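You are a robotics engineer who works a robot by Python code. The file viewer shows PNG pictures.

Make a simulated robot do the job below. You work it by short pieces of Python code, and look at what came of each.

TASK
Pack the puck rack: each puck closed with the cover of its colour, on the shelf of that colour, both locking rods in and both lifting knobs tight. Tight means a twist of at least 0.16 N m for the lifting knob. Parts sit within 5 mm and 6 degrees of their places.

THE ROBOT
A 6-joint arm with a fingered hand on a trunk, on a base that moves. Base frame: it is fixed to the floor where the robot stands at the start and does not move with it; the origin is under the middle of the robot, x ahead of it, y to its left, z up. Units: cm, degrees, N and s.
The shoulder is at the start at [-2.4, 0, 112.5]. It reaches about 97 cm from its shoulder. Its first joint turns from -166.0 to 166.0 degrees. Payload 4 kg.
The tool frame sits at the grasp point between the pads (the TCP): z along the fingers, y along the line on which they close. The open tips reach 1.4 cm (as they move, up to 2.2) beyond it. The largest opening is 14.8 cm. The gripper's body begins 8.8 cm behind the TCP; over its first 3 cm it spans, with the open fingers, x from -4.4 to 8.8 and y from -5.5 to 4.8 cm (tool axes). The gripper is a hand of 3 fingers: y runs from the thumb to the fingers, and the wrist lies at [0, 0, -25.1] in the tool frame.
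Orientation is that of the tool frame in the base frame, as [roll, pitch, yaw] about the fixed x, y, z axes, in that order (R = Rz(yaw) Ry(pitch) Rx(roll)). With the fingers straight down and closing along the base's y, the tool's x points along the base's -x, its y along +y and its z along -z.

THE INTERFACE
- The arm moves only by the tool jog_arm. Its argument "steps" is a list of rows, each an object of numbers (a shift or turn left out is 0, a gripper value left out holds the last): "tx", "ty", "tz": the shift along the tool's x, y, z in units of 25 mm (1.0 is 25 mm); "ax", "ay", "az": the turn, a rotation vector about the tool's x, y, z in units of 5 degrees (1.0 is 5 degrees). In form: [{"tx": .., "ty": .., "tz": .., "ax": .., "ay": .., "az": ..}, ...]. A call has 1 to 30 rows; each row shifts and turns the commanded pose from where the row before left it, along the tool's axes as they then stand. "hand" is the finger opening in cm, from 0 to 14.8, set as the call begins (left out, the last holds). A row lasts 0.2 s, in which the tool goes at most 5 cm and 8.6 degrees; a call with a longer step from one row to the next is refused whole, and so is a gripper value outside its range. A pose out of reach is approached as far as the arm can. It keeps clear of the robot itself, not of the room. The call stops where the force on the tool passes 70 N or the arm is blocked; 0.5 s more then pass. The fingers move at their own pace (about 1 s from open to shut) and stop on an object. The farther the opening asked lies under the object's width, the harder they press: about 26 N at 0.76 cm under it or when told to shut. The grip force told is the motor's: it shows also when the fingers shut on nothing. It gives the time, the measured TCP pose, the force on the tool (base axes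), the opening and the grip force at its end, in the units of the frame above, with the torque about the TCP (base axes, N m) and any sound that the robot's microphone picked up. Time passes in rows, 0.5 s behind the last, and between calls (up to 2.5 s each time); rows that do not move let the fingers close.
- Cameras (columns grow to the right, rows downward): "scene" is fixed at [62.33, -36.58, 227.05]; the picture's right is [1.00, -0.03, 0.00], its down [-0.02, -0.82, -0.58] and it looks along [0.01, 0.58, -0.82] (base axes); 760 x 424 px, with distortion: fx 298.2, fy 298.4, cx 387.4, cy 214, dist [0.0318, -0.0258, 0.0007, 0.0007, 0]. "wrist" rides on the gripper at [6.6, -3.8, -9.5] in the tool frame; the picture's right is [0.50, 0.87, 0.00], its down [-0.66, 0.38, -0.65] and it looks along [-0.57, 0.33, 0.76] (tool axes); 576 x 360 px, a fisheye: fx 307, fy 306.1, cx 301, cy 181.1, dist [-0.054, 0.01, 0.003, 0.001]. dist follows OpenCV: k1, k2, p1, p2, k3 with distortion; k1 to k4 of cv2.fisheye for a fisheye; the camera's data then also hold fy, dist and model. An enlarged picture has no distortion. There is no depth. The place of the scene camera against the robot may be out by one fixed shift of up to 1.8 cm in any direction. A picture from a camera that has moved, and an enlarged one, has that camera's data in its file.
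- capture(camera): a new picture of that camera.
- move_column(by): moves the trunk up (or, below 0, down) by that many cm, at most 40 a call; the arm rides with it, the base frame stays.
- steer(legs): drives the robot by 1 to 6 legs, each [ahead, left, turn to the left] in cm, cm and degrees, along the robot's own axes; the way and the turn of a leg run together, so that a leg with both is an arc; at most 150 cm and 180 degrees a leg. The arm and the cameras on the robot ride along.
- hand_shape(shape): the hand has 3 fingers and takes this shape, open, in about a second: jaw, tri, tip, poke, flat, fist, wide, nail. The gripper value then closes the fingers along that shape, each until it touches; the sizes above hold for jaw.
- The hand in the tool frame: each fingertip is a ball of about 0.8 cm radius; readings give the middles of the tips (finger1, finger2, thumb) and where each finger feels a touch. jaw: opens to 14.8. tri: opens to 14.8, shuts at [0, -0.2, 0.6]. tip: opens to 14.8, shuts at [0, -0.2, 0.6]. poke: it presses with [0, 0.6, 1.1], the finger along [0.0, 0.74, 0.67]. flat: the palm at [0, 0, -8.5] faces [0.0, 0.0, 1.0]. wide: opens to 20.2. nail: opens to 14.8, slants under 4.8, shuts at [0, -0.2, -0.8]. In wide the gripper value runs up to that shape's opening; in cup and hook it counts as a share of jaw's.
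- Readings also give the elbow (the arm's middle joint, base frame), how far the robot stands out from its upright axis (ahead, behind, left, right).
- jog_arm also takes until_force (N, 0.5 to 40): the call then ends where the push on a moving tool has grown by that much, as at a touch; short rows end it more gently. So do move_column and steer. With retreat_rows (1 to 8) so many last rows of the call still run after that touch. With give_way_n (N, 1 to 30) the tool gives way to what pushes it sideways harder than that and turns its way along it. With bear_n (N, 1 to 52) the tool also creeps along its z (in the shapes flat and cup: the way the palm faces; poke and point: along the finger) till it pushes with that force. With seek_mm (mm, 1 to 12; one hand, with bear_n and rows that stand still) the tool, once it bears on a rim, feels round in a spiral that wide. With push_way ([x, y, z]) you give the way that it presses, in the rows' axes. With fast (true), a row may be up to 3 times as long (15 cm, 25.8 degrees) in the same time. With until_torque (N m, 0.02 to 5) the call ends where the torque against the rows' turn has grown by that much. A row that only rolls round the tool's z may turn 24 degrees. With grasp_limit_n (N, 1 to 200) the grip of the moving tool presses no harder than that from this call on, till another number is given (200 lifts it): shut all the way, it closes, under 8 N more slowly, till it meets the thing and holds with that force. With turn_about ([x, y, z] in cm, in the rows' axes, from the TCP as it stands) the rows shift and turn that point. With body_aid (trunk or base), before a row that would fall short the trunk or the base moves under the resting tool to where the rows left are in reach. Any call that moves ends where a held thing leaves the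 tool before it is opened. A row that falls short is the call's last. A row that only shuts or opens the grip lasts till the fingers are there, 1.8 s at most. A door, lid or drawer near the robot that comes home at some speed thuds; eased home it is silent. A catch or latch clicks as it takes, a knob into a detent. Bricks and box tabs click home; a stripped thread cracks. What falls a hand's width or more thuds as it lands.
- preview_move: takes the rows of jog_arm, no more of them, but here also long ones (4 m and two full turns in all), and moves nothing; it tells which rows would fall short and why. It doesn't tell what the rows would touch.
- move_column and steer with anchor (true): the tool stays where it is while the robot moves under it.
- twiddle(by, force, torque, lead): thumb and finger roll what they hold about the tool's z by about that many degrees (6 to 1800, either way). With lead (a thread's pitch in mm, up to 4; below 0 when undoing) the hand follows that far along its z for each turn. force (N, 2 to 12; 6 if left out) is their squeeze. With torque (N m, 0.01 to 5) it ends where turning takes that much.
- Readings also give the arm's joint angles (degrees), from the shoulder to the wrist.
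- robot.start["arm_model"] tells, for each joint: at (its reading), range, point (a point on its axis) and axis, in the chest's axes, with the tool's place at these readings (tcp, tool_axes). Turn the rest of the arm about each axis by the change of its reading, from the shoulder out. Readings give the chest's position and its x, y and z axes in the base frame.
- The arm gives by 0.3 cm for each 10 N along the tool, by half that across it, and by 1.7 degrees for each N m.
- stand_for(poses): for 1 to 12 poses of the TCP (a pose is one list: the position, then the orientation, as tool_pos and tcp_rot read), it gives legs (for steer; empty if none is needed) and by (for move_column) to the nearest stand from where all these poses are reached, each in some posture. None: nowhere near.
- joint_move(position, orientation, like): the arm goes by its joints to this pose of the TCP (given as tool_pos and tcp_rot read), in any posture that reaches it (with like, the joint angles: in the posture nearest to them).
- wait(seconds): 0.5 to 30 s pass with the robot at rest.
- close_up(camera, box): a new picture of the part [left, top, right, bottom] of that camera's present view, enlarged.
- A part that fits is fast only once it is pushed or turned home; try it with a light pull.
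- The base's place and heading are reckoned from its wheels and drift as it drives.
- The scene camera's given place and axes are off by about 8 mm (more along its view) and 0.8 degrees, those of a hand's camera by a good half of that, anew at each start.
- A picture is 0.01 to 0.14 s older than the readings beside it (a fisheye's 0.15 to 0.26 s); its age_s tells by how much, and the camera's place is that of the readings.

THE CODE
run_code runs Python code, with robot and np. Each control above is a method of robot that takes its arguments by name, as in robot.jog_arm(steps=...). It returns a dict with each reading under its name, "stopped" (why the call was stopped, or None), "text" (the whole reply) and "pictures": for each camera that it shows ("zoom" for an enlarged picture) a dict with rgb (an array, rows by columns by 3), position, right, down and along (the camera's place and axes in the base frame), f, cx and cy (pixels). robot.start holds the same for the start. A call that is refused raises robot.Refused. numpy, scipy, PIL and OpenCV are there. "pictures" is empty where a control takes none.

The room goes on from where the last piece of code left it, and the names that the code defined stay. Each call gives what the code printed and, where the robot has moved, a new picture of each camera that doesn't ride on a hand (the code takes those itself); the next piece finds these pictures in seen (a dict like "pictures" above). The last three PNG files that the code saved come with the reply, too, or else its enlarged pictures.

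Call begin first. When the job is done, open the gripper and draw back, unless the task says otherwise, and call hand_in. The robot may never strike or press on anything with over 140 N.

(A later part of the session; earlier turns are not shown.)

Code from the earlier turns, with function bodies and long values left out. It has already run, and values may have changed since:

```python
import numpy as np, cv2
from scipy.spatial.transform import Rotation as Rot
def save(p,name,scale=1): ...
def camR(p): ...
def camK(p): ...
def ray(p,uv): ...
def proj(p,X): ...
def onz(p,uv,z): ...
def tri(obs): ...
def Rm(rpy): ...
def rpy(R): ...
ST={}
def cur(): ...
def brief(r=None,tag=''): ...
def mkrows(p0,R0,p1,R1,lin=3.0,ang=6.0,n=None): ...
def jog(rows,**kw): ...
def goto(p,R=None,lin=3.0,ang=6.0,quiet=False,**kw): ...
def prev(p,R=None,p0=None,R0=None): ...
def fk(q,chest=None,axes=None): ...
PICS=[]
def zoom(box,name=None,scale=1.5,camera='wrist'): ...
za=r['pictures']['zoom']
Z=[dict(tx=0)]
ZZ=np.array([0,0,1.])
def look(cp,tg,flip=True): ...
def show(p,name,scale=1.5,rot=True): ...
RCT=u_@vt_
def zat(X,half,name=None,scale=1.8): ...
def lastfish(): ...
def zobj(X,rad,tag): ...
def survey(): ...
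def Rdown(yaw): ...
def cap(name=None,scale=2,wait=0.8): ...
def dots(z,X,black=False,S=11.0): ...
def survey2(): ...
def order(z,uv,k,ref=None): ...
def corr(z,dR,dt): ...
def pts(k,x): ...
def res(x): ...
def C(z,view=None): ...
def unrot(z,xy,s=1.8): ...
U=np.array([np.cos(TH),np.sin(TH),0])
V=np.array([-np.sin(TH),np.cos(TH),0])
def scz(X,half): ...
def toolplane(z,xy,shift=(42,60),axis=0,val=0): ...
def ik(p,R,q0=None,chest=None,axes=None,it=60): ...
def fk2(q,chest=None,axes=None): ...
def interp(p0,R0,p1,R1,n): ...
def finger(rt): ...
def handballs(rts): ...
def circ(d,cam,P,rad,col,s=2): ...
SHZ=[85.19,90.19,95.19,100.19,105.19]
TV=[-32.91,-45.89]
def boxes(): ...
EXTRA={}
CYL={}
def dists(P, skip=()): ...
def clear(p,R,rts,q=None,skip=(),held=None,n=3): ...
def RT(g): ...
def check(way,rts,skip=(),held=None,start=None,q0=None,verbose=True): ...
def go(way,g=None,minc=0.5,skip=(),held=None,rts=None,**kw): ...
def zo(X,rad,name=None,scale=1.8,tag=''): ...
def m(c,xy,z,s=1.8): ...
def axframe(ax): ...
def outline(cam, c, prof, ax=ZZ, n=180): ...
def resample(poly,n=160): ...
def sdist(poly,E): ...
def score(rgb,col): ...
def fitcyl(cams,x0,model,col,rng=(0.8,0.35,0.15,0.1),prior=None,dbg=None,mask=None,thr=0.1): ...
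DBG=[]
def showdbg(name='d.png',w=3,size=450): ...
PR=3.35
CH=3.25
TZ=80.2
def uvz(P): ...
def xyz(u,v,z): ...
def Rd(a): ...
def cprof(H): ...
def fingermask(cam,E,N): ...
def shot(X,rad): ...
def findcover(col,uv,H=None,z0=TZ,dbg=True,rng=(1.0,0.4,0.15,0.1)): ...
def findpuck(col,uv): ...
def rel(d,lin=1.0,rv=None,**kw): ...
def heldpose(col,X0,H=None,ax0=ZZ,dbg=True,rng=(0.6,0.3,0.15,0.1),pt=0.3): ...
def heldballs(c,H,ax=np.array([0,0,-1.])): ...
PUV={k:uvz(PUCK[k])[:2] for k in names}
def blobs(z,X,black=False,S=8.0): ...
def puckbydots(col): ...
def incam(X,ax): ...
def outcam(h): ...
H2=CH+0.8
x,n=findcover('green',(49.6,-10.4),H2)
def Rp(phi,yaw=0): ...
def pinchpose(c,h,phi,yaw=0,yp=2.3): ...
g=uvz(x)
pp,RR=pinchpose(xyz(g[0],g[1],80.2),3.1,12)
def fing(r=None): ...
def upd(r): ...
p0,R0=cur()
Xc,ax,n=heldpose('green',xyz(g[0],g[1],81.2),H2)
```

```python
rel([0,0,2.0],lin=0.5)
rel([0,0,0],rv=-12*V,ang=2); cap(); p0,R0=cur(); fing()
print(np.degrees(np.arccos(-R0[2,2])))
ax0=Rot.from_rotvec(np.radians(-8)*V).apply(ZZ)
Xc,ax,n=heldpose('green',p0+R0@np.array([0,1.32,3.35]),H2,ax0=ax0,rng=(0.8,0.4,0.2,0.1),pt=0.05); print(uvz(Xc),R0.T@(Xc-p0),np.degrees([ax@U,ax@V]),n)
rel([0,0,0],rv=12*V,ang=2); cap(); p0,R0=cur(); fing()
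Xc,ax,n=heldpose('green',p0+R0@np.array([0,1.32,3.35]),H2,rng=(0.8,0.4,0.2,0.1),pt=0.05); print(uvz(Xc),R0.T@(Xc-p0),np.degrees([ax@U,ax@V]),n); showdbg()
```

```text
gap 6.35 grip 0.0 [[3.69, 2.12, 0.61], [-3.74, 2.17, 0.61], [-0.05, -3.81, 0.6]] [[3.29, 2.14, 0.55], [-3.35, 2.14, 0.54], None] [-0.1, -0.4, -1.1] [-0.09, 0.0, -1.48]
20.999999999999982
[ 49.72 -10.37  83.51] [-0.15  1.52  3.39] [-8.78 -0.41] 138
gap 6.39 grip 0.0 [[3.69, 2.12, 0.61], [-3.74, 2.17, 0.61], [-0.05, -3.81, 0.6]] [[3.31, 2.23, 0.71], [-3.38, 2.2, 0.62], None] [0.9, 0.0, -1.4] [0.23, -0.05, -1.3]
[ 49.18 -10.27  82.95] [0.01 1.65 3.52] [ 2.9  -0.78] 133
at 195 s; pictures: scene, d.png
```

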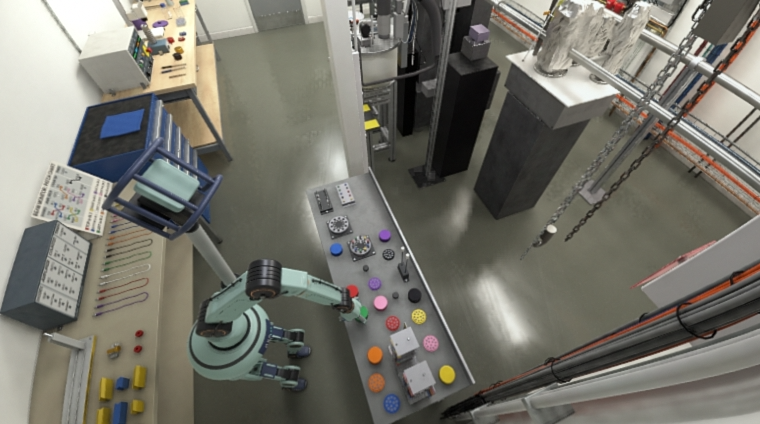

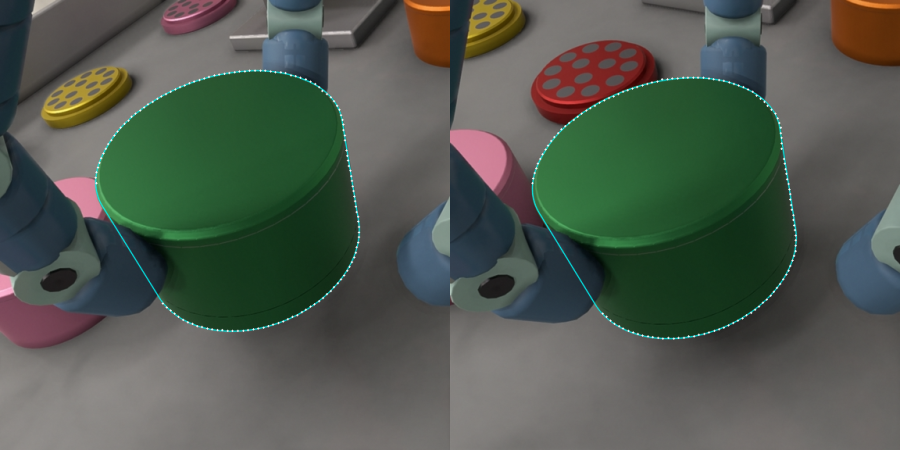

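```python
print(ST['joint angles'])
rel([0,0,0],rv=-2.5*V,ang=1)
r=rel([0,0,-3.3],lin=0.2,until_force=3); brief()
jog(Z*4,hand=9.0); fing()
rel([0,0,6],lin=1.5); cap(); x,n=findcover('green',(49.2,-10.3),H2); print(uvz(x),n); g=uvz(x); CYL['closed_green']=(g[0],g[1],3.35,80.2,84.25); DBG.clear()
sk=('cover_','puck_','closed_')
for phi in (35,40,45,50,55):
    for h in (1.8,2.2,2.6):
        o=[]
        for lev in (0,1):
            wc=(99,)
            for u in np.arange(54,61.31,0.6):
                pp,RR=pinchpose(xyz(u,TV[1],SHZ[lev]+0.3),h,phi,yp=2.1)
                c=clear(pp,RR,[4.45,4.45,3.8],skip=sk)[0]; wc=min(wc,c+(round(u,1),))
            pp,RR=pinchpose(xyz(61.3,TV[1],SHZ[lev]),h,phi,yp=2.1)
            o.append((wc,clear(pp,RR,5.0,skip=sk)[0]))
        print(phi,h,o)
```

```text
[-7.7, 31.6, 0.0, 111.6, 3.6, 20.6, -17.2]
 t 200.1 pos [47.57, 7.77, 83.31] rot [168.2, -0.1, 111.6] F [0.2, -0.4, 1.6] T [0.01, -0.01, -0.01] gap 6.36 grip 0.0 stop stopped in row 17: the force on the tool changed by as much as was asked; the commanded pose now lies on the row's line, as far along as the tool got
gap 8.95 grip 0.1 [[4.6, 2.56, 0.62], [-4.45, 2.62, 0.62], [-0.01, -5.34, 0.56]] None [0.6, 0.7, -0.2] [0.0, 0.11, -0.62]
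[ 49.83 -10.28  80.05] 152
35 1.8 [((-0.61, 'shelf1_2', 'f1_l0', np.float64(61.2)), (-0.42, 'shelf1_2', 'f0_l0')), ((-0.61, 'shelf1_3', 'f1_l0', np.float64(61.2)), (-0.42, 'shelf1_3', 'f0_l0'))]
35 2.2 [((-0.82, 'shelf1_2', 'f1_l0', np.float64(61.2)), (-0.75, 'shelf1_2', 'f0_l0')), ((-0.82, 'shelf1_3', 'f1_l0', np.float64(61.2)), (-0.75, 'shelf1_3', 'f0_l0'))]
35 2.6 [((-1.09, 'shelf1_2', 'f0_l0', np.float64(61.2)), (-0.92, 'shelf1_2', 'f0_l0')), ((-1.09, 'shelf1_3', 'f0_l0', np.float64(61.2)), (-0.92, 'shelf1_3', 'f0_l0'))]
40 1.8 [((-0.28, 'shelf1_1', 'f0_l1', np.float64(57.6)), (0.05, 'shelf1_1', 'f0_l1')), ((-0.28, 'shelf1_2', 'f0_l1', np.float64(57.6)), (0.05, 'shelf1_2', 'f0_l1'))]
40 2.2 [((-0.52, 'shelf1_1', 'f0_l2', np.float64(57.6)), (-0.18, 'shelf1_1', 'f0_l2')), ((-0.52, 'shelf1_2', 'f0_l2', np.float64(57.6)), (-0.18, 'shelf1_2', 'f0_l2'))]
40 2.6 [((-0.7, 'shelf1_1', 'f0_l2', np.float64(57.6)), (-0.37, 'shelf1_2', 'f0_l0')), ((-0.7, 'shelf1_2', 'f0_l2', np.float64(57.6)), (-0.37, 'shelf1_3', 'f0_l0'))]
45 1.8 [((-0.21, 'shelf1_1', 'f0_l1', np.float64(57.6)), (-0.15, 'rackbase', 'f2_l2')), ((-0.21, 'shelf1_2', 'f0_l1', np.float64(57.6)), (0.09, 'shelf1_2', 'f0_l1'))]
45 2.2 [((-0.44, 'shelf1_1', 'f0_l2', np.float64(57.6)), (-0.13, 'shelf1_1', 'f0_l2')), ((-0.44, 'shelf1_2', 'f0_l2', np.float64(57.6)), (-0.13, 'shelf1_2', 'f0_l2'))]
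45 2.6 [((-0.69, 'shelf1_1', 'f0_l2', np.float64(57.6)), (-0.34, 'shelf1_1', 'f0_l2')), ((-0.69, 'shelf1_2', 'f0_l2', np.float64(57.6)), (-0.34, 'shelf1_2', 'f0_l2'))]
50 1.8 [((-0.18, 'shelf1_1', 'f0_l1', np.float64(58.2)), (-0.57, 'rackbase', 'f2_l2')), ((-0.18, 'shelf1_2', 'f0_l1', np.float64(58.2)), (0.12, 'shelf1_2', 'f0_l1'))]
50 2.2 [((-0.36, 'shelf1_1', 'f0_l2', np.float64(57.6)), (-0.17, 'rackbase', 'f2_l2')), ((-0.36, 'shelf1_2', 'f0_l2', np.float64(57.6)), (-0.06, 'shelf1_2', 'f0_l2'))]
50 2.6 [((-0.65, 'shelf1_1', 'f0_l2', np.float64(57.6)), (-0.3, 'shelf1_1', 'f0_l2')), ((-0.65, 'shelf1_2', 'f0_l2', np.float64(57.6)), (-0.3, 'shelf1_2', 'f0_l2'))]
55 1.8 [((-0.12, 'shelf1_1', 'f0_l1', np.float64(58.8)), (-0.95, 'rackbase', 'f2_l2')), ((-0.12, 'shelf1_2', 'f0_l1', np.float64(58.8)), (0.08, 'shelf1_0', 'f2_l2'))]
55 2.2 [((-0.28, 'shelf1_1', 'f0_l1', np.float64(58.2)), (-0.55, 'rackbase', 'f2_l2')), ((-0.28, 'shelf1_2', 'f0_l1', np.float64(58.2)), (0.03, 'shelf1_2', 'f0_l2'))]
55 2.6 [((-0.58, 'shelf1_1', 'f0_l2', np.float64(57.6)), (-0.25, 'shelf1_1', 'f0_l2')), ((-0.58, 'shelf1_2', 'f0_l2', np.float64(57.6)), (-0.25, 'shelf1_2', 'f0_l2'))]
at 206 s; pictures: scene, 420_zoom.png
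```

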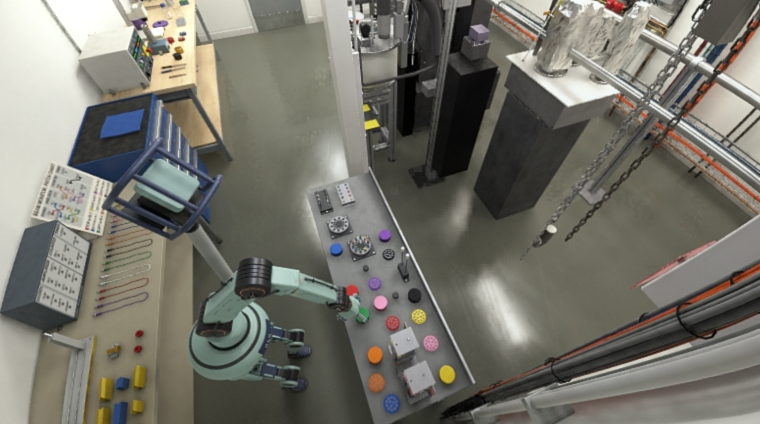

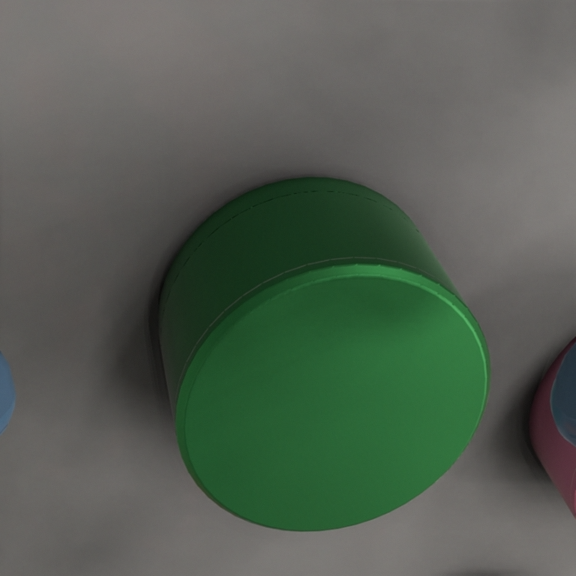

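```python
for phi in (40,45,50,55,60):
    for h in (1.2,1.5,1.8):
        o=[]
        for lev in (0,1):
            um=None
            for u in np.arange(55,61.31,0.2):
                pp,RR=pinchpose(xyz(u,TV[1],SHZ[lev]+0.3),h,phi,yp=2.1)
                c=clear(pp,RR,[4.45,4.45,3.8],skip=sk)[0]
                pp,RR=pinchpose(xyz(u,TV[1],SHZ[lev]),h,phi,yp=2.1)
                c2=clear(pp,RR,5.0,skip=sk)[0]
                if min(c[0],c2[0])<0.2: break
                um=round(u,1)
            o.append((um,min(c,c2)))
        print(phi,h,o)
print('push with fingers 1,2')
for phi in (40,45,50,55,60,70):
    for gg in (0,1.5,3,4.5):
        best=(-9,)
        for h in (1.2,1.6,2.0,2.4):
            rt=RT(gg); du=np.sqrt(4.15**2-(rt*0.866)**2)
            pp,RR=pinchpose(xyz(61.45-du,TV[1],SHZ[0]),h,phi,yp=rt/2)
            best=max(best,clear(pp,RR,rt,skip=sk)[0]+(h,))
        print(phi,gg,best)
```

```text
40 1.2 [(np.float64(56.8), (0.15, 'shelf1_1', 'f0_l1')), (np.float64(56.8), (0.15, 'shelf1_2', 'f0_l1'))]
40 1.5 [(np.float64(56.6), (0.1, 'shelf1_1', 'f0_l1')), (np.float64(56.6), (0.1, 'shelf1_2', 'f0_l1'))]
40 1.8 [(np.float64(56.2), (0.1, 'shelf1_1', 'f0_l2')), (np.float64(56.2), (0.1, 'shelf1_2', 'f0_l2'))]
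45 1.2 [(np.float64(57.2), (0.13, 'shelf1_1', 'f0_l1')), (np.float64(57.2), (0.13, 'shelf1_2', 'f0_l1'))]
45 1.5 [(np.float64(56.8), (0.18, 'shelf1_1', 'f0_l1')), (np.float64(56.8), (0.18, 'shelf1_2', 'f0_l1'))]
45 1.8 [(np.float64(56.4), (0.14, 'shelf1_1', 'f0_l2')), (np.float64(56.4), (0.14, 'shelf1_2', 'f0_l2'))]
50 1.2 [(None, (-0.15, 'table', 'f2_l2')), (np.float64(57.6), (0.17, 'shelf1_2', 'f1_l1'))]
50 1.5 [(None, (0.15, 'table', 'f2_l2')), (np.float64(57.2), (0.18, 'shelf1_2', 'f1_l1'))]
50 1.8 [(np.float64(56.6), (0.19, 'shelf1_1', 'f1_l2')), (np.float64(56.6), (0.19, 'shelf1_2', 'f1_l2'))]
55 1.2 [(None, (-0.53, 'table', 'f2_l2')), (np.float64(58.2), (0.16, 'shelf1_2', 'f0_l1'))]
55 1.5 [(None, (-0.23, 'table', 'f2_l2')), (np.float64(57.6), (0.16, 'shelf1_2', 'f0_l1'))]
55 1.8 [(None, (0.07, 'table', 'f2_l2')), (np.float64(57.0), (0.18, 'shelf1_2', 'f1_l2'))]
60 1.2 [(None, (-0.86, 'table', 'f2_l2')), (np.float64(58.6), (0.02, 'shelf1_0', 'f2_l2'))]
60 1.5 [(None, (-0.56, 'table', 'f2_l2')), (np.float64(58.2), (0.18, 'shelf1_2', 'f0_l1'))]
60 1.8 [(None, (-0.26, 'table', 'f2_l2')), (np.float64(57.6), (0.16, 'shelf1_2', 'f0_l1'))]
push with fingers 1,2
40 0 (-0.9, 'shelf1_1', 'f0_l1', 1.2)
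40 1.5 (-0.88, 'shelf1_1', 'f0_l1', 1.6)
40 3 (-0.87, 'shelf1_1', 'f0_l1', 2.0)
40 4.5 (-0.51, 'shelf1_1', 'f0_l1', 1.2)
45 0 (-0.62, 'shelf1_1', 'f0_l1', 1.2)
45 1.5 (-0.71, 'shelf1_1', 'f0_l1', 1.2)
45 3 (-0.83, 'shelf1_1', 'f0_l1', 1.2)
45 4.5 (-0.49, 'shelf1_1', 'f0_l1', 1.2)
50 0 (-0.51, 'shelf1_1', 'f0_l1', 1.6)
50 1.5 (-0.59, 'shelf1_0', 'f2_l2', 1.2)
50 3 (-0.5, 'shelf1_1', 'f0_l1', 1.2)
50 4.5 (-0.41, 'shelf1_1', 'f0_l1', 1.2)
55 0 (-0.44, 'shelf1_1', 'f0_l1', 2.0)
55 1.5 (-0.5, 'shelf1_0', 'f2_l2', 1.2)
55 3 (-0.17, 'shelf1_1', 'f1_l1', 1.2)
55 4.5 (-0.18, 'shelf1_1', 'f1_l1', 1.2)
60 0 (-0.23, 'shelf1_0', 'f2_l2', 2.0)
60 1.5 (-0.39, 'shelf1_0', 'f2_l2', 1.2)
60 3 (0.17, 'shelf1_1', 'f0_l1', 1.2)
60 4.5 (0.11, 'shelf1_1', 'f0_l1', 1.2)
70 0 (-0.23, 'shelf1_0', 'f2_l2', 2.4)
70 1.5 (-0.22, 'shelf1_0', 'f2_l2', 1.2)
70 3 (0.44, 'shelf1_0', 'f2_l2', 1.6)
70 4.5 (0.14, 'rackbase', 'f2_l2', 1.6)
at 206 s; pictures: none, as the robot has not moved
```

```python
bak=list(ST['chest position'])
ST['chest position']=[bak[0]+21.4,bak[1],bak[2]]
def tryp(name,p,R,q0s=([0,30,0,90,0,50,-30],)):
    for q0 in q0s:
        q,e=ik(p,R,q0,it=200); print(name,'err %.2f'%e,q.round(0),clear(p,R,4.5,q,skip=('cover_','puck_','closed_','table','knob','rod','stud'),n=1))
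for nm,(u,v),a in [('ycov',(75,-47.6),90),('ycov',(75,-47.6),-30),('pinkpuck',(74.5,-33.7),-30),('purplecov',(77,27),-30),('bluecov',(48.4,28.5),-30),('bluepuck',(48.9,-48.1),-90),('park',(47,-10),-30),('edge',(42,-44),-90)]:
    tryp(nm,xyz(u,v,82.8),Rd(a))
tryp('rod',xyz(77,4.85,104),Rd(-30)); tryp('rodin',xyz(57.2,-45.9,130),Rd(-60)); tryp('knob',xyz(62.25,-45.9,108),Rd(-60))
Q0=([70,30,0,110,90,60,-100],)
for phi in(48,55):
    tryp('pick',*pinchpose(xyz(42,-44,80.2),1.4,phi),Q0)
    tryp('pick',*pinchpose(xyz(42,-36,80.2),1.4,phi),Q0)
for t in(0,1):
    for lev in(0,3):
        tryp('ins%d%d'%(t,lev),*pinchpose(xyz(57.4,TV[t],SHZ[lev]),1.4,48 if lev==0 else 55),Q0)
        tryp('push%d%d'%(t,lev),*pinchpose(xyz(57.8,TV[t],SHZ[lev]),1.6,70,yp=1.15),Q0)
ST['chest position']=bak
```

```text
ycov err 15.39 [  14.   68.    0.   39.    2.   66. -172.] [(0.4, 'rail', 'f2_l1')]
ycov err 0.00 [ 14.  68.   0.  39.   2.  66. -96.] [(-0.7, 'shelf1_2', 'cam')]
pinkpuck err 0.00 [  4.  53.   0.  71.   1.  48. -86.] [(-1.26, 'spine0', 'cam')]
purplecov err 0.00 [-51.  65.   0.  50.  -7.  60. -27.] [(-1.18, 'rail', 'f1_l1')]
bluecov err 0.00 [-70.  41.   0. 111. -16.  27.   3.] [(-1.3, 'carousel', 'f1_l0')]
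bluepuck err 0.00 [ 31.  41.   0. 101.   7.  32. -59.] [(2.26, 'shelf1_4', 'wrist')]
park err 0.00 [-15.  25.   0. 144. -28.   4. -39.] [(15.69, 'shelf0_4', 'wrist')]
edge err 0.00 [ 35.  35.   0. 116.  11.  23. -67.] [(8.93, 'shelf1_4', 'wrist')]
rod err 0.00 [-34.  34.   0.  72.  -5.  68. -46.] [(16.32, 'holder', 'f2_l2')]
rodin err 0.00 [ 26.  25.   0.  43.   3. 105. -76.] [(15.6, 'wall', 'wrist')]
knob err 0.00 [ 21.  29.   0.  72.   3.  71. -73.] [(1.31, 'shelf1_4', 'f2_l2')]
pick err 1.77 [  60.   50.    0.  124.   97.   54. -172.] [(12.84, 'rackbase', 'f0_l2')]
pick err 7.02 [  58.   50.    0.  138.  107.   57. -172.] [(12.84, 'rackbase', 'f0_l2')]
pick err 2.89 [  62.   55.    0.  123.   96.   62. -172.] [(12.83, 'rackbase', 'f0_l2')]
pick err 7.95 [  61.   55.    0.  136.  105.   64. -172.] [(12.83, 'rackbase', 'f1_l2')]
ins00 err 2.02 [  31.   38.    0.  136.  126.   52. -172.] [(0.46, 'shelf0_0', 'f0_l2')]
push00 err 5.54 [  35.   52.    0.  134.  125.   80. -172.] [(-0.64, 'rackbase', 'f2_l2')]
ins03 err 0.01 [  35.   15.    0.  141.  110.   51. -157.] [(0.46, 'shelf0_3', 'f0_l2')]
push03 err 0.00 [  37.   24.    0.  143.  118.   70. -170.] [(0.12, 'shelf0_4', 'f0_l1')]
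ins10 err 0.00 [  41.   43.    0.  116.  103.   47. -158.] [(0.46, 'shelf1_0', 'f0_l2')]
push10 err 0.00 [  45.   54.    0.  114.  112.   72. -171.] [(-0.64, 'rackbase', 'f2_l2')]
ins13 err 0.00 [  45.   26.    0.  120.   93.   53. -143.] [(0.46, 'shelf1_3', 'f0_l2')]
push13 err 0.00 [  47.   32.    0.  121.  105.   68. -156.] [(0.12, 'shelf1_4', 'f0_l1')]
at 206 s; pictures: none, as the robot has not moved
```

```python
Q0=([40,30,0,110,80,40,-100],)
def tryp(name,p,R,q0s=([0,30,0,90,0,50,-30],),rts=4.5):
    for q0 in q0s:
        q,e=ik(p,R,q0,it=200); print(name,'err %.2f'%e,q.round(0),clear(p,R,rts,q,skip=('cover_','puck_','closed_','knob','rod','stud'),n=1))
for phi in(48,55):
    for v in(-20,-30,-40): tryp('pick %d %d'%(phi,v),*pinchpose(xyz(42.3,v,80.2),1.4,phi),Q0)
tryp('edge',xyz(42,-30,83.6),Rd(-90))
for t in(0,1):
    for lev in(0,3):
        tryp('ins%d%d'%(t,lev),*pinchpose(xyz(57.4,TV[t],SHZ[lev]),1.4,48 if lev==0 else 55),Q0)
        tryp('push%d%d'%(t,lev),*pinchpose(xyz(57.8,TV[t],SHZ[lev]),1.6,70,yp=1.15),Q0,2.3)
ST['chest position']=[bak[0]+21.4,bak[1],bak[2]]
EXTRA['carousel']=(55,67.7,19,32.2,80,80.6); CYL['dome']=(61.3,25.6,6.2,80,90)
for nm,(u,v),z_ in [('cover_yellow',(75,-47.6),82.8),('puck_pink',(74.5,-33.7),83.5),('cover_purple',(77,27),82.8),('cover_blue',(48.4,28.5),82.8),('cover_black',(76.7,-10.8),82.8),('puck_black',(74.3,15.8),83.5),('puck_yellow',(74.8,-20.8),83.5),('puck_red',(62,-18.8),83.5),('puck_blue',(48.9,-48.1),83.5),('cover_orange',(49,-28.7),82.8)]:
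    o=[]
    for a in range(-240,61,15):
        p=xyz(u,v,z_);R=Rd(a); q,e=ik(p,R,[0,50,0,70,0,50,-90-(a+21)],it=100)
        c=min(clear(p+dz*ZZ,R,5.3,q,skip=(nm,'table'),n=1)[0] for dz in(0,3,8,15))
        if e<0.1: o.append((a,c[0]))
    print(nm,[x for x in o if x[1]>0.3])
ST['chest position']=bak
```

```text
pick 48 -20 err 3.99 [  19.   46.    0.  134.  142.   55. -172.] [(0.46, 'table', 'f0_l2')]
pick 48 -30 err 0.14 [  30.   48.    0.  121.  124.   48. -172.] [(0.46, 'table', 'f0_l2')]
pick 48 -40 err 0.00 [  37.   52.    0.  105.  106.   45. -157.] [(0.46, 'table', 'f0_l2')]
pick 55 -20 err 5.07 [  21.   51.    0.  134.  141.   66. -172.] [(0.46, 'table', 'f0_l2')]
pick 55 -30 err 1.63 [  31.   52.    0.  121.  126.   58. -172.] [(0.46, 'table', 'f0_l2')]
pick 55 -40 err 0.00 [  39.   56.    0.  105.  110.   53. -162.] [(0.46, 'table', 'f0_l2')]
edge err 0.01 [ 13.  41.   0.  96.   3.  36. -37.] [(1.9, 'table', 'f0_l2')]
ins00 err 0.00 [  19.   47.    0.   99.  113.   34. -145.] [(0.44, 'table', 'f2_l2')]
push00 err 0.00 [  21.   56.    0.  100.  131.   60. -164.] [(0.44, 'shelf0_0', 'f2_l2')]
ins03 err 0.00 [  21.   31.    0.  104.  104.   37. -133.] [(0.46, 'shelf0_3', 'f0_l2')]
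push03 err 0.00 [  22.   36.    0.  107.  123.   52. -151.] [(0.44, 'shelf0_3', 'f2_l2')]
ins10 err 0.00 [  28.   57.    0.   75.   85.   38. -119.] [(0.44, 'table', 'f2_l2')]
push10 err 0.00 [  30.   64.    0.   76.  113.   56. -146.] [(0.44, 'shelf1_0', 'f2_l2')]
ins13 err 0.00 [  30.   43.    0.   81.   84.   43. -114.] [(0.46, 'shelf1_3', 'f0_l2')]
push13 err 0.01 [  31.   47.    0.   83.  106.   53. -134.] [(0.44, 'shelf1_3', 'f2_l2')]
cover_yellow [(-240, 0.92), (-225, 1.9), (-210, 2.23), (-195, 1.9), (-180, 0.92), (-165, 0.32), (-135, 0.32), (-120, 0.92), (-105, 1.9), (-90, 2.23), (-75, 1.8), (-60, 0.43), (0, 0.92), (15, 1.9), (30, 2.23), (45, 1.9)]
puck_pink [(-240, 1.61), (-225, 2.08), (-210, 1.85), (-195, 2.28), (-180, 1.61), (-165, 1.02), (-150, 0.82), (-135, 1.02), (-120, 1.61), (-105, 2.08), (-90, 1.85), (-75, 1.58), (0, 0.34), (15, 1.98), (30, 1.85), (45, 2.28)]
cover_purple [(-210, 1.22), (-90, 1.22), (30, 1.22)]
cover_blue [(-195, 1.19), (-135, 0.76), (-120, 1.67), (-105, 2.37), (-90, 2.79), (-75, 1.19), (-15, 0.76), (0, 1.67), (15, 2.37), (30, 2.79), (45, 1.19)]
cover_black [(-210, 1.52), (-90, 1.52), (30, 1.52)]
puck_black [(-225, 2.28), (-210, 2.19), (-195, 1.79), (-180, 1.81), (-165, 1.21), (-150, 1.01), (-135, 1.21), (-120, 1.81), (-105, 2.28), (-90, 2.19), (-75, 1.79), (-60, 1.81), (-45, 1.21), (-30, 1.01), (-15, 1.21), (0, 1.81), (15, 2.28), (30, 2.19), (45, 1.79), (60, 0.56)]
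puck_yellow [(-240, 1.32), (-225, 2.16), (-210, 1.08), (-195, 0.51), (-180, 0.68), (-165, 0.73), (-150, 0.54), (-135, 0.73), (-120, 1.32), (-105, 2.16), (-90, 1.08), (-75, 0.51), (-60, 0.68), (-45, 0.73), (-30, 0.54), (-15, 0.73), (0, 1.32), (15, 2.16), (30, 1.08), (45, 0.51), (60, 0.68)]
puck_red [(-240, 0.73), (-210, 1.21), (-195, 1.99), (-180, 1.22), (-165, 1.09), (-150, 1.66), (-135, 2.42), (-120, 0.73), (-90, 1.21), (-75, 1.99), (-60, 1.22), (-45, 1.09), (-30, 1.66), (-15, 2.42), (0, 0.73), (30, 0.61)]
puck_blue [(-120, 0.74), (-105, 1.75), (-90, 2.28), (-75, 2.28), (-60, 1.27), (0, 0.74), (15, 1.75)]
cover_orange [(-180, 0.44), (-135, 0.97), (-120, 1.6), (-105, 2.17), (-90, 2.17), (-75, 1.49), (-60, 0.44), (-15, 0.97), (0, 1.6), (15, 2.17), (30, 2.17)]
at 206 s; pictures: none, as the robot has not moved
```

```python
lib12=r'''
H2=CH+0.8
def findcover(col,uv,H=None,z0=TZ,dbg=True,rng=(1.0,0.4,0.15,0.1)):
    H=H or CH; X=xyz(uv[0],uv[1],z0); c=shot(X+ZZ*H/2,5.3)
    x,n=fitcyl([c],X,lambda x:(x,cprof(H),ZZ),col,rng=rng,prior=[0,0,4],dbg=dbg,mask=fingermask)
    return x,n
HELD={}
def grabtop(key,a,via=(),zabove=90,lift=8):
    col=key.split('_')[1]; H=CH if key.startswith('cover') else H2; u,v=CYL[key][:2]; zg=TZ+H-0.65
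    go(list(via)+[(xyz(u,v,zabove),Rd(a))],g=9.3)
    cap(); x,n=findcover(col,(u,v),H); g=uvz(x); print(key,g,n)
    if n<70 or np.hypot(g[0]-u,g[1]-v)>1.2: raise RuntimeError('bad fit')
    CYL[key]=(g[0],g[1])+CYL[key][2:]
    tgt=xyz(g[0],g[1],zg); c=check([(tgt,Rd(a))],5.45,skip=(key,'table'),verbose=False)
    if c['clear']<0.3 or c['err']>0.2: raise RuntimeError('unsafe %s'%c)
    goto(xyz(g[0],g[1],zg+3.5),Rd(a),lin=1.5,quiet=True); upd(robot.wait(seconds=0.5))
    r=goto(tgt,Rd(a),lin=0.8,until_force=5,quiet=True)
    if r['stopped']: raise RuntimeError('touched on the way down')
    jog(Z*4,hand=0,grasp_limit_n=20); fing()
    if not 5.6<ST['finger_gap']<6.6 or None in ST.get('touch',[None]): raise RuntimeError('bad grip')
    del CYL[key]; HELD.update(col=col,H=H,balls=heldballs(np.array([0,0,H-0.65]),H))
    rel([0,0,lift],lin=1.2); cap(wait=1.0); p0,R0=cur()
    Xc,ax,n=heldpose(col,p0+R0@np.array([0,0,H-0.65]),H); HELD['cam']=incam(Xc,ax); HELD['tool']=R0.T@(Xc-p0)
    print('held',HELD['tool'],np.degrees(ax[:2]),n,ST['mean force'])
def closeon(a,via=(),pre=None):
    col=HELD['col']; u,v=PUV[col]; R=Rd(a); off=R@HELD['tool']
    go(list(via)+[(xyz(u,v,86.0)-off,R)],held=HELD['balls'],rts=3.8)
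    c=check([(xyz(u,v,81)-off,R)],3.8,skip=('puck_'+col,'table'),held=HELD['balls'],verbose=False)
    if c['clear']<0.3 or c['err']>0.2: raise RuntimeError('unsafe %s'%c)
    for it in range(3):
        cap(); Xc,ax=outcam(HELD['cam']); Pp,n,e=puckbydots(col)
        if n<2 or e>0.12: raise RuntimeError('dots %s %s'%(n,e))
        d=Pp-Xc; print('offset',d,n)
        if np.hypot(d[0],d[1])<0.3: break
        rel([d[0],d[1],0],lin=0.3)
    rel([d[0],d[1],d[2]+1.0],lin=0.8,rest=1)
    r=rel([0,0,-1.9],lin=0.12,until_force=3); cap(wait=0.6); Xc,ax=outcam(HELD['cam']); print('touch at',uvz(Xc),ST['mean force'],r['stopped'] is not None)
    if uvz(Xc)[2]>81.2: raise RuntimeError('not over the boss')
    pressup()
def pressup():
    col=HELD['col']
    jog(Z*12,bear_n=18); print('press',ST['tool_pos'],ST['wrist_force'])
    rel([0,0,3.5],lin=0.5); cap(wait=1.2); Xc,ax=outcam(HELD['cam'])
    Xc,ax,n=heldpose(col,Xc-0.8*ZZ,H2); p0,R0=cur(); HELD.update(H=H2,cam=incam(Xc,ax),tool=R0.T@(Xc-p0)); HELD['balls']=heldballs(HELD['tool'],H2)
    print('closed: weight',ST['mean force'],HELD['tool'],np.degrees(ax[:2]),n)
    if ST['mean force'][2]>-0.8: raise RuntimeError('puck did not come along?')
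    del CYL['puck_'+col]
def putdown(u,v,a,via=(),zc=85.5,up=7):
    col=HELD['col']; R=Rd(a); off=R@HELD['tool']
    go(list(via)+[(xyz(u,v,zc)-off,R)],held=HELD['balls'],rts=3.8)
    c=check([(xyz(u,v,TZ)-off,R)],5.45,skip=('table',),held=HELD['balls'],verbose=False)
    if c['clear']<0.3 or c['err']>0.2: raise RuntimeError('unsafe %s'%c)
    cap(); Xc,ax=outcam(HELD['cam']); rel(xyz(u,v,TZ+0.9)-Xc,lin=1.0,rest=1)
    r=rel([0,0,-1.6],lin=0.15,until_force=3)
    if not r['stopped']: raise RuntimeError('no table')
    jog(Z*4,hand=9.3); rel([0,0,up],lin=1.2)
    key=('closed_' if HELD['H']>CH+0.1 else 'cover_')+col; CYL[key]=(u,v,PR,TZ,TZ+HELD['H'])
    cap(); x,n=findcover(col,(u,v),HELD['H']); g=uvz(x); print('put',key,g,n); CYL[key]=(g[0],g[1])+CYL[key][2:]; HELD.clear()
'''
exec(lib12)
p0,R0=cur()
grabtop('cover_orange',-90,via=[(p0+3*ZZ,Rd(-90))])
closeon(-90)
showdbg()
```

```text
cover_orange [ 48.94 -28.79  80.17] 158
gap 5.98 grip 19.9 [[3.25, 1.98, 0.49], [-3.45, 2.01, 0.67], [0.02, -3.62, 0.58]] [[2.87, 1.66, 0.48], [-3.02, 1.78, 0.52], [-0.1, -3.12, 0.59]] [0.7, 0.0, -0.1] [-0.04, 0.15, -0.07]
held [0.07 0.2  2.35] [-0.25  0.  ] 105 [-0.02, -0.2, -0.67]
offset [-0.05 -0.11 -4.68] 3
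touch at [ 45.71 -38.82  81.05] [0.19, 0.56, 0.69] True
press [56.67, -19.41, 83.42] [-1.1, 1.8, 17.7]
closed: weight [0.21, 0.06, -1.38] [0.07 0.31 3.17] [ 0.35 -0.62] 132
at 231 s; pictures: scene, d.png
```

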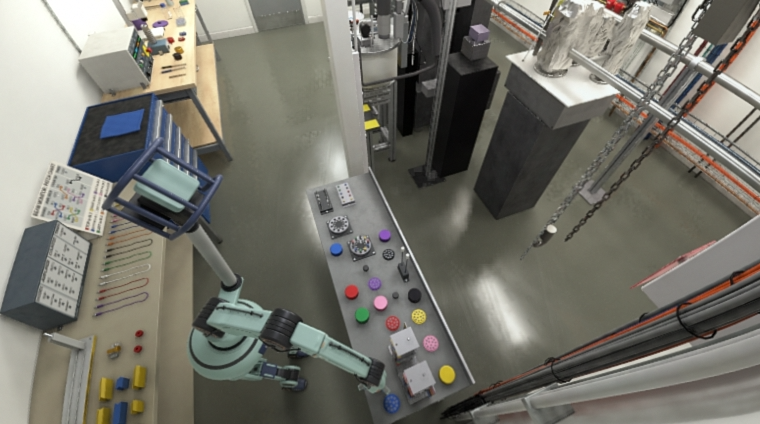

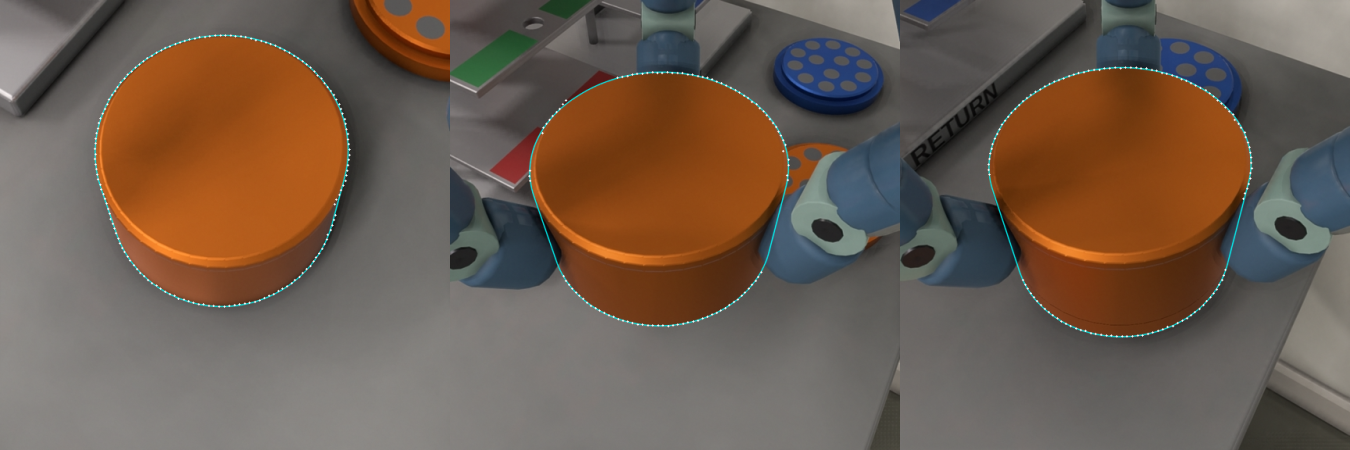

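```python
p0,R0=cur()
putdown(48.0,15.0,-90,via=[(xyz(45,-38,91),R0),(xyz(47,15,91),R0)])
q,e=ik(xyz(48.9,-48.1,83.4),Rd(-90),[20,60,0,50,0,60,-50]); print(q,e)
q,e=ik(xyz(48.9,-48.1,89),Rd(-90),[20,60,0,50,0,60,-50]); print(q,e)
print(prev(xyz(48.9,-48.1,83.0),Rd(-90))['text'])
showdbg()
```

```text
put closed_orange [47.97 15.14 80.09] 156
[ 22.22  68.98   0.    36.02   3.09  68.   -44.74] 0.000807640599769625
[ 22.45  64.08   0.    36.79   3.04  72.13 -44.74] 0.0005792374065986738
every row is in reach
fingertips at the last pose, as now bent (base frame): [[64.0, -21.5, 82.5], [67.5, -30.2, 82.5], [58.2, -28.8, 82.5]]
at 245 s; pictures: scene, d.png
```

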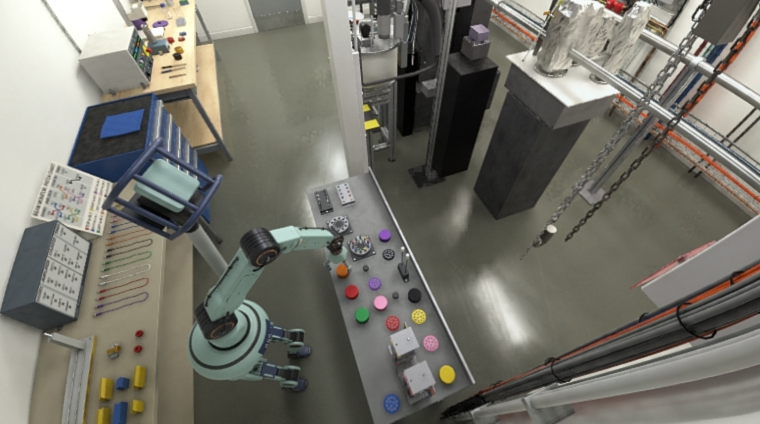

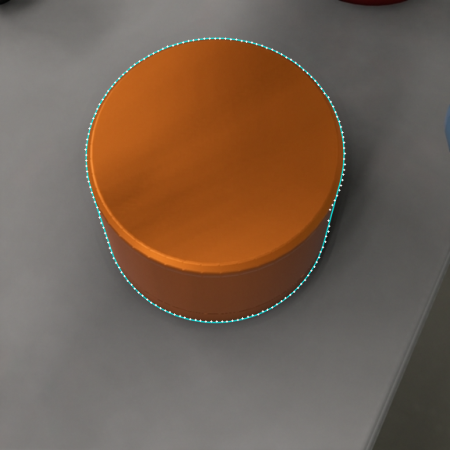

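```python
c=C(PICS[140]); print(uvz(onz(za,[(270,200),(335,181),(357,236),(289,256)],80.5)),uvz(onz(za,[(338,268),(408,245),(431,304),(359,329)],80.5)))
EXTRA['carousel2']=(45,60,35,50,80,85)
grabtop('cover_blue',-90)
p0,R0=cur()
closeon(-90,via=[(xyz(45,15,92),R0),(xyz(45,-42,91),R0)])
showdbg()
```

```text
[[49.56 47.28 80.5 ]
 [61.78 46.67 80.5 ]
 [61.59 33.84 80.5 ]
 [49.3  34.61 80.5 ]] [[56.41 28.97 80.5 ]
 [69.25 28.57 80.5 ]
 [68.67 16.18 80.5 ]
 [55.91 16.54 80.5 ]]
cover_blue [48.61 29.13 80.3 ] 150
Traceback (most recent call last):
  File "code48", line 4, in <module>
    grabtop('cover_blue',-90)
    ~~~~~~~^^^^^^^^^^^^^^^^^^
RuntimeError: unsafe {'clear': -0.2, 'what': (-0.2, 'carousel2', 'f0_l1'), 'err': np.float64(6.273683835215041e-05), 'jump': np.float64(2.0849947420372104), 'lim': np.float64(60.63049158296552), 'q': array([-50.46,  49.31,   0.  ,  84.74,  -8.86,  41.45,  35.34])}
at 247 s; pictures: scene, 466_zoom.png
```

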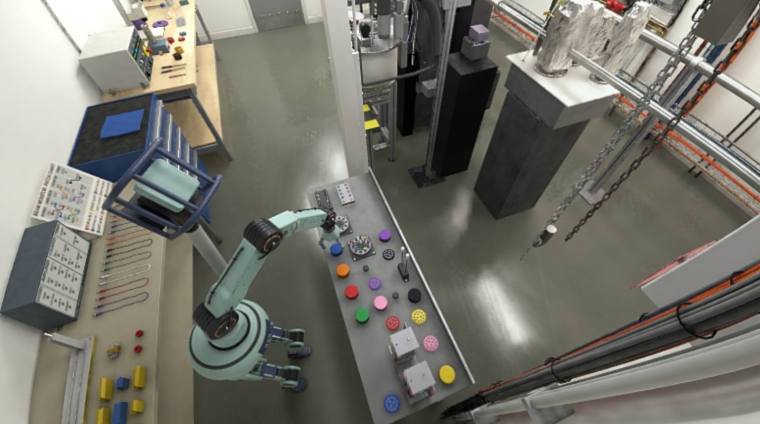

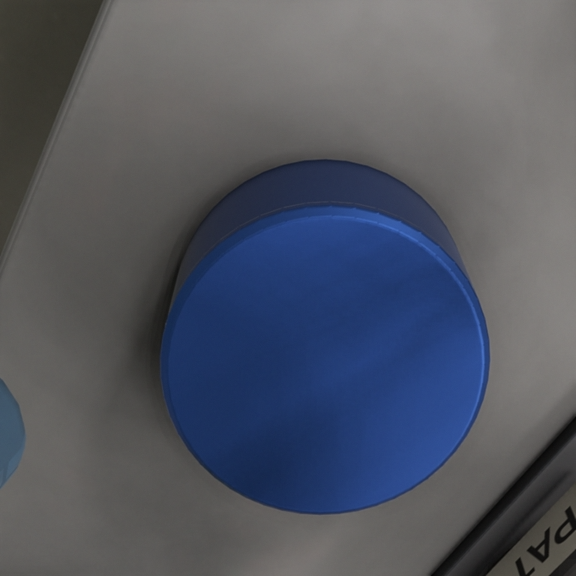

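```python
EXTRA['carousel2']=(48,60.7,37,50,80,80.7); CYL['drum2']=(54.3,43.5,5.6,80,85.5); DBG.clear()
grabtop('cover_blue',-90)
p0,R0=cur()
closeon(-90,via=[(xyz(45,15,92),R0),(xyz(45,-42,91),R0)])
showdbg()
```

```text
cover_blue [48.67 29.12 80.09] 151
gap 6.13 grip 19.9 [[3.29, 1.99, 0.5], [-3.44, 1.96, 0.49], [0.01, -3.59, 0.5]] [[2.84, 1.69, 0.46], [-2.93, 1.66, 0.57], [-0.05, -3.17, 0.55]] [-0.2, 0.0, -0.8] [0.01, -0.03, 0.06]
held [-0.09  0.5   2.88] [-0.87  1.36] 125 [-0.2, -0.06, -0.74]
offset [-0.1  -0.12 -4.65] 3
touch at [ 48.94 -48.12  80.93] [-0.36, -0.2, 0.65] True
press [62.74, -27.02, 83.74] [-2.7, 0.8, 17.1]
closed: weight [-0.12, 0.02, -1.27] [-0.08  0.74  3.6 ] [-0.43  0.27] 126
at 276 s; pictures: scene, d.png
```

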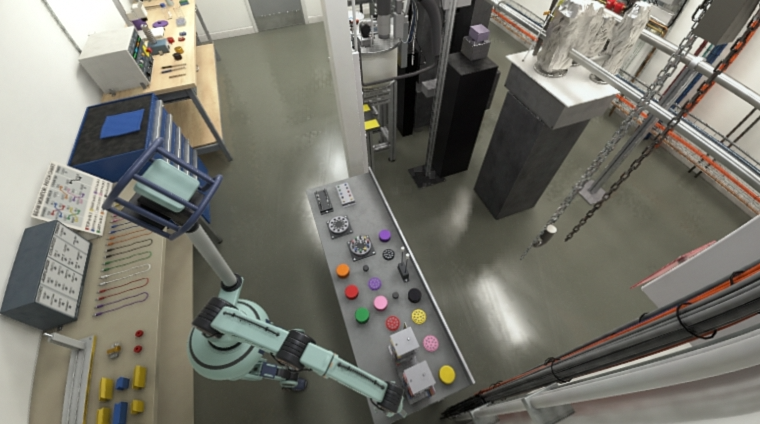

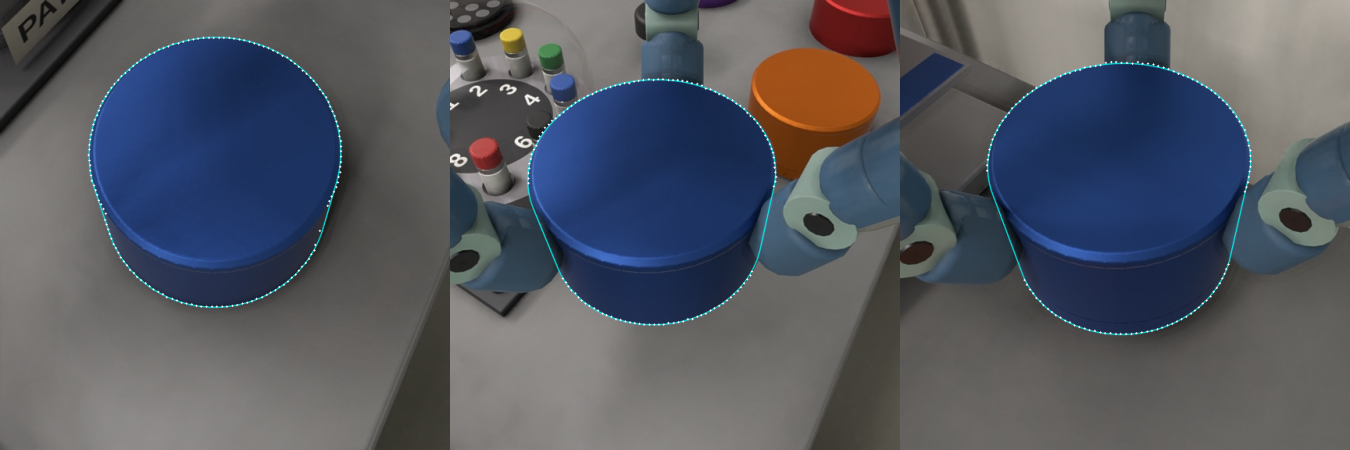

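```python
A=np.array([np.r_[p['tR'].T@(p['position']-p['tp']),np.degrees(Rot.from_matrix(RCT.T@p['tR'].T@camR(p)).as_rotvec()),uvz(p['tp'])] for p in PICS if p.get('model')=='fisheye' and 'q' in p])
print(A[-16:]); print(A[:,:6].mean(0),A[:,:6].std(0))
print(HELD['cam'])
p0,R0=cur(); go([(xyz(44,-41,90),R0)],held=HELD['balls'],rts=3.8); cap('a.png'); c=shot(xyz(40,-36,80.2),5); show(c,'b.png',1.5)
```

```text
[[  6.46  -3.88  -9.75   0.06   0.18  -0.11  47.08 -10.21  86.13]
 [  6.63  -3.79  -9.63   0.12   0.04  -0.04  47.   -10.28  86.17]
 [  6.6   -3.74  -9.62   0.03   0.    -0.18  47.15 -10.21  89.23]
 [  6.7   -3.9   -9.58  -0.03   0.07  -0.03  48.79 -28.86  90.15]
 [  6.67  -3.91  -9.74   0.15   0.07  -0.    48.85 -28.8   90.51]
 [  6.54  -3.88  -9.59   0.13   0.07  -0.25  45.58 -38.61  88.58]
 [  6.69  -3.87  -9.66   0.07   0.12  -0.2   45.46 -38.89  83.47]
 [  6.68  -3.77  -9.71   0.14   0.08  -0.01  45.41 -38.94  86.07]
 [  6.7   -3.92  -9.66   0.09   0.01  -0.07  47.75  14.65  88.51]
 [  6.57  -4.    -9.6   -0.08  -0.05  -0.2   47.88  15.32  90.51]
 [  6.54  -3.85  -9.79   0.16   0.03  -0.03  48.48  28.5   90.  ]
 [  6.54  -3.8   -9.64   0.26   0.01  -0.02  48.6   29.07  89.92]
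 [  6.57  -3.86  -9.62   0.11   0.07   0.02  48.84  29.1   90.95]
 [  6.63  -3.96  -9.71   0.05   0.07  -0.02  48.58 -48.01  88.84]
 [  6.76  -3.84  -9.57  -0.01   0.16   0.07  48.38 -48.21  83.84]
 [  6.56  -3.65  -9.66   0.2    0.1   -0.04  48.44 -48.12  86.23]]
[ 6.62 -3.85 -9.64  0.12  0.05 -0.1 ] [0.1  0.09 0.07 0.08 0.09 0.1 ]
(array([ 0.68, -2.28, 16.76]), array([ 0.  ,  0.65, -0.76]))
at 278 s; pictures: scene, a.png, b.png
```

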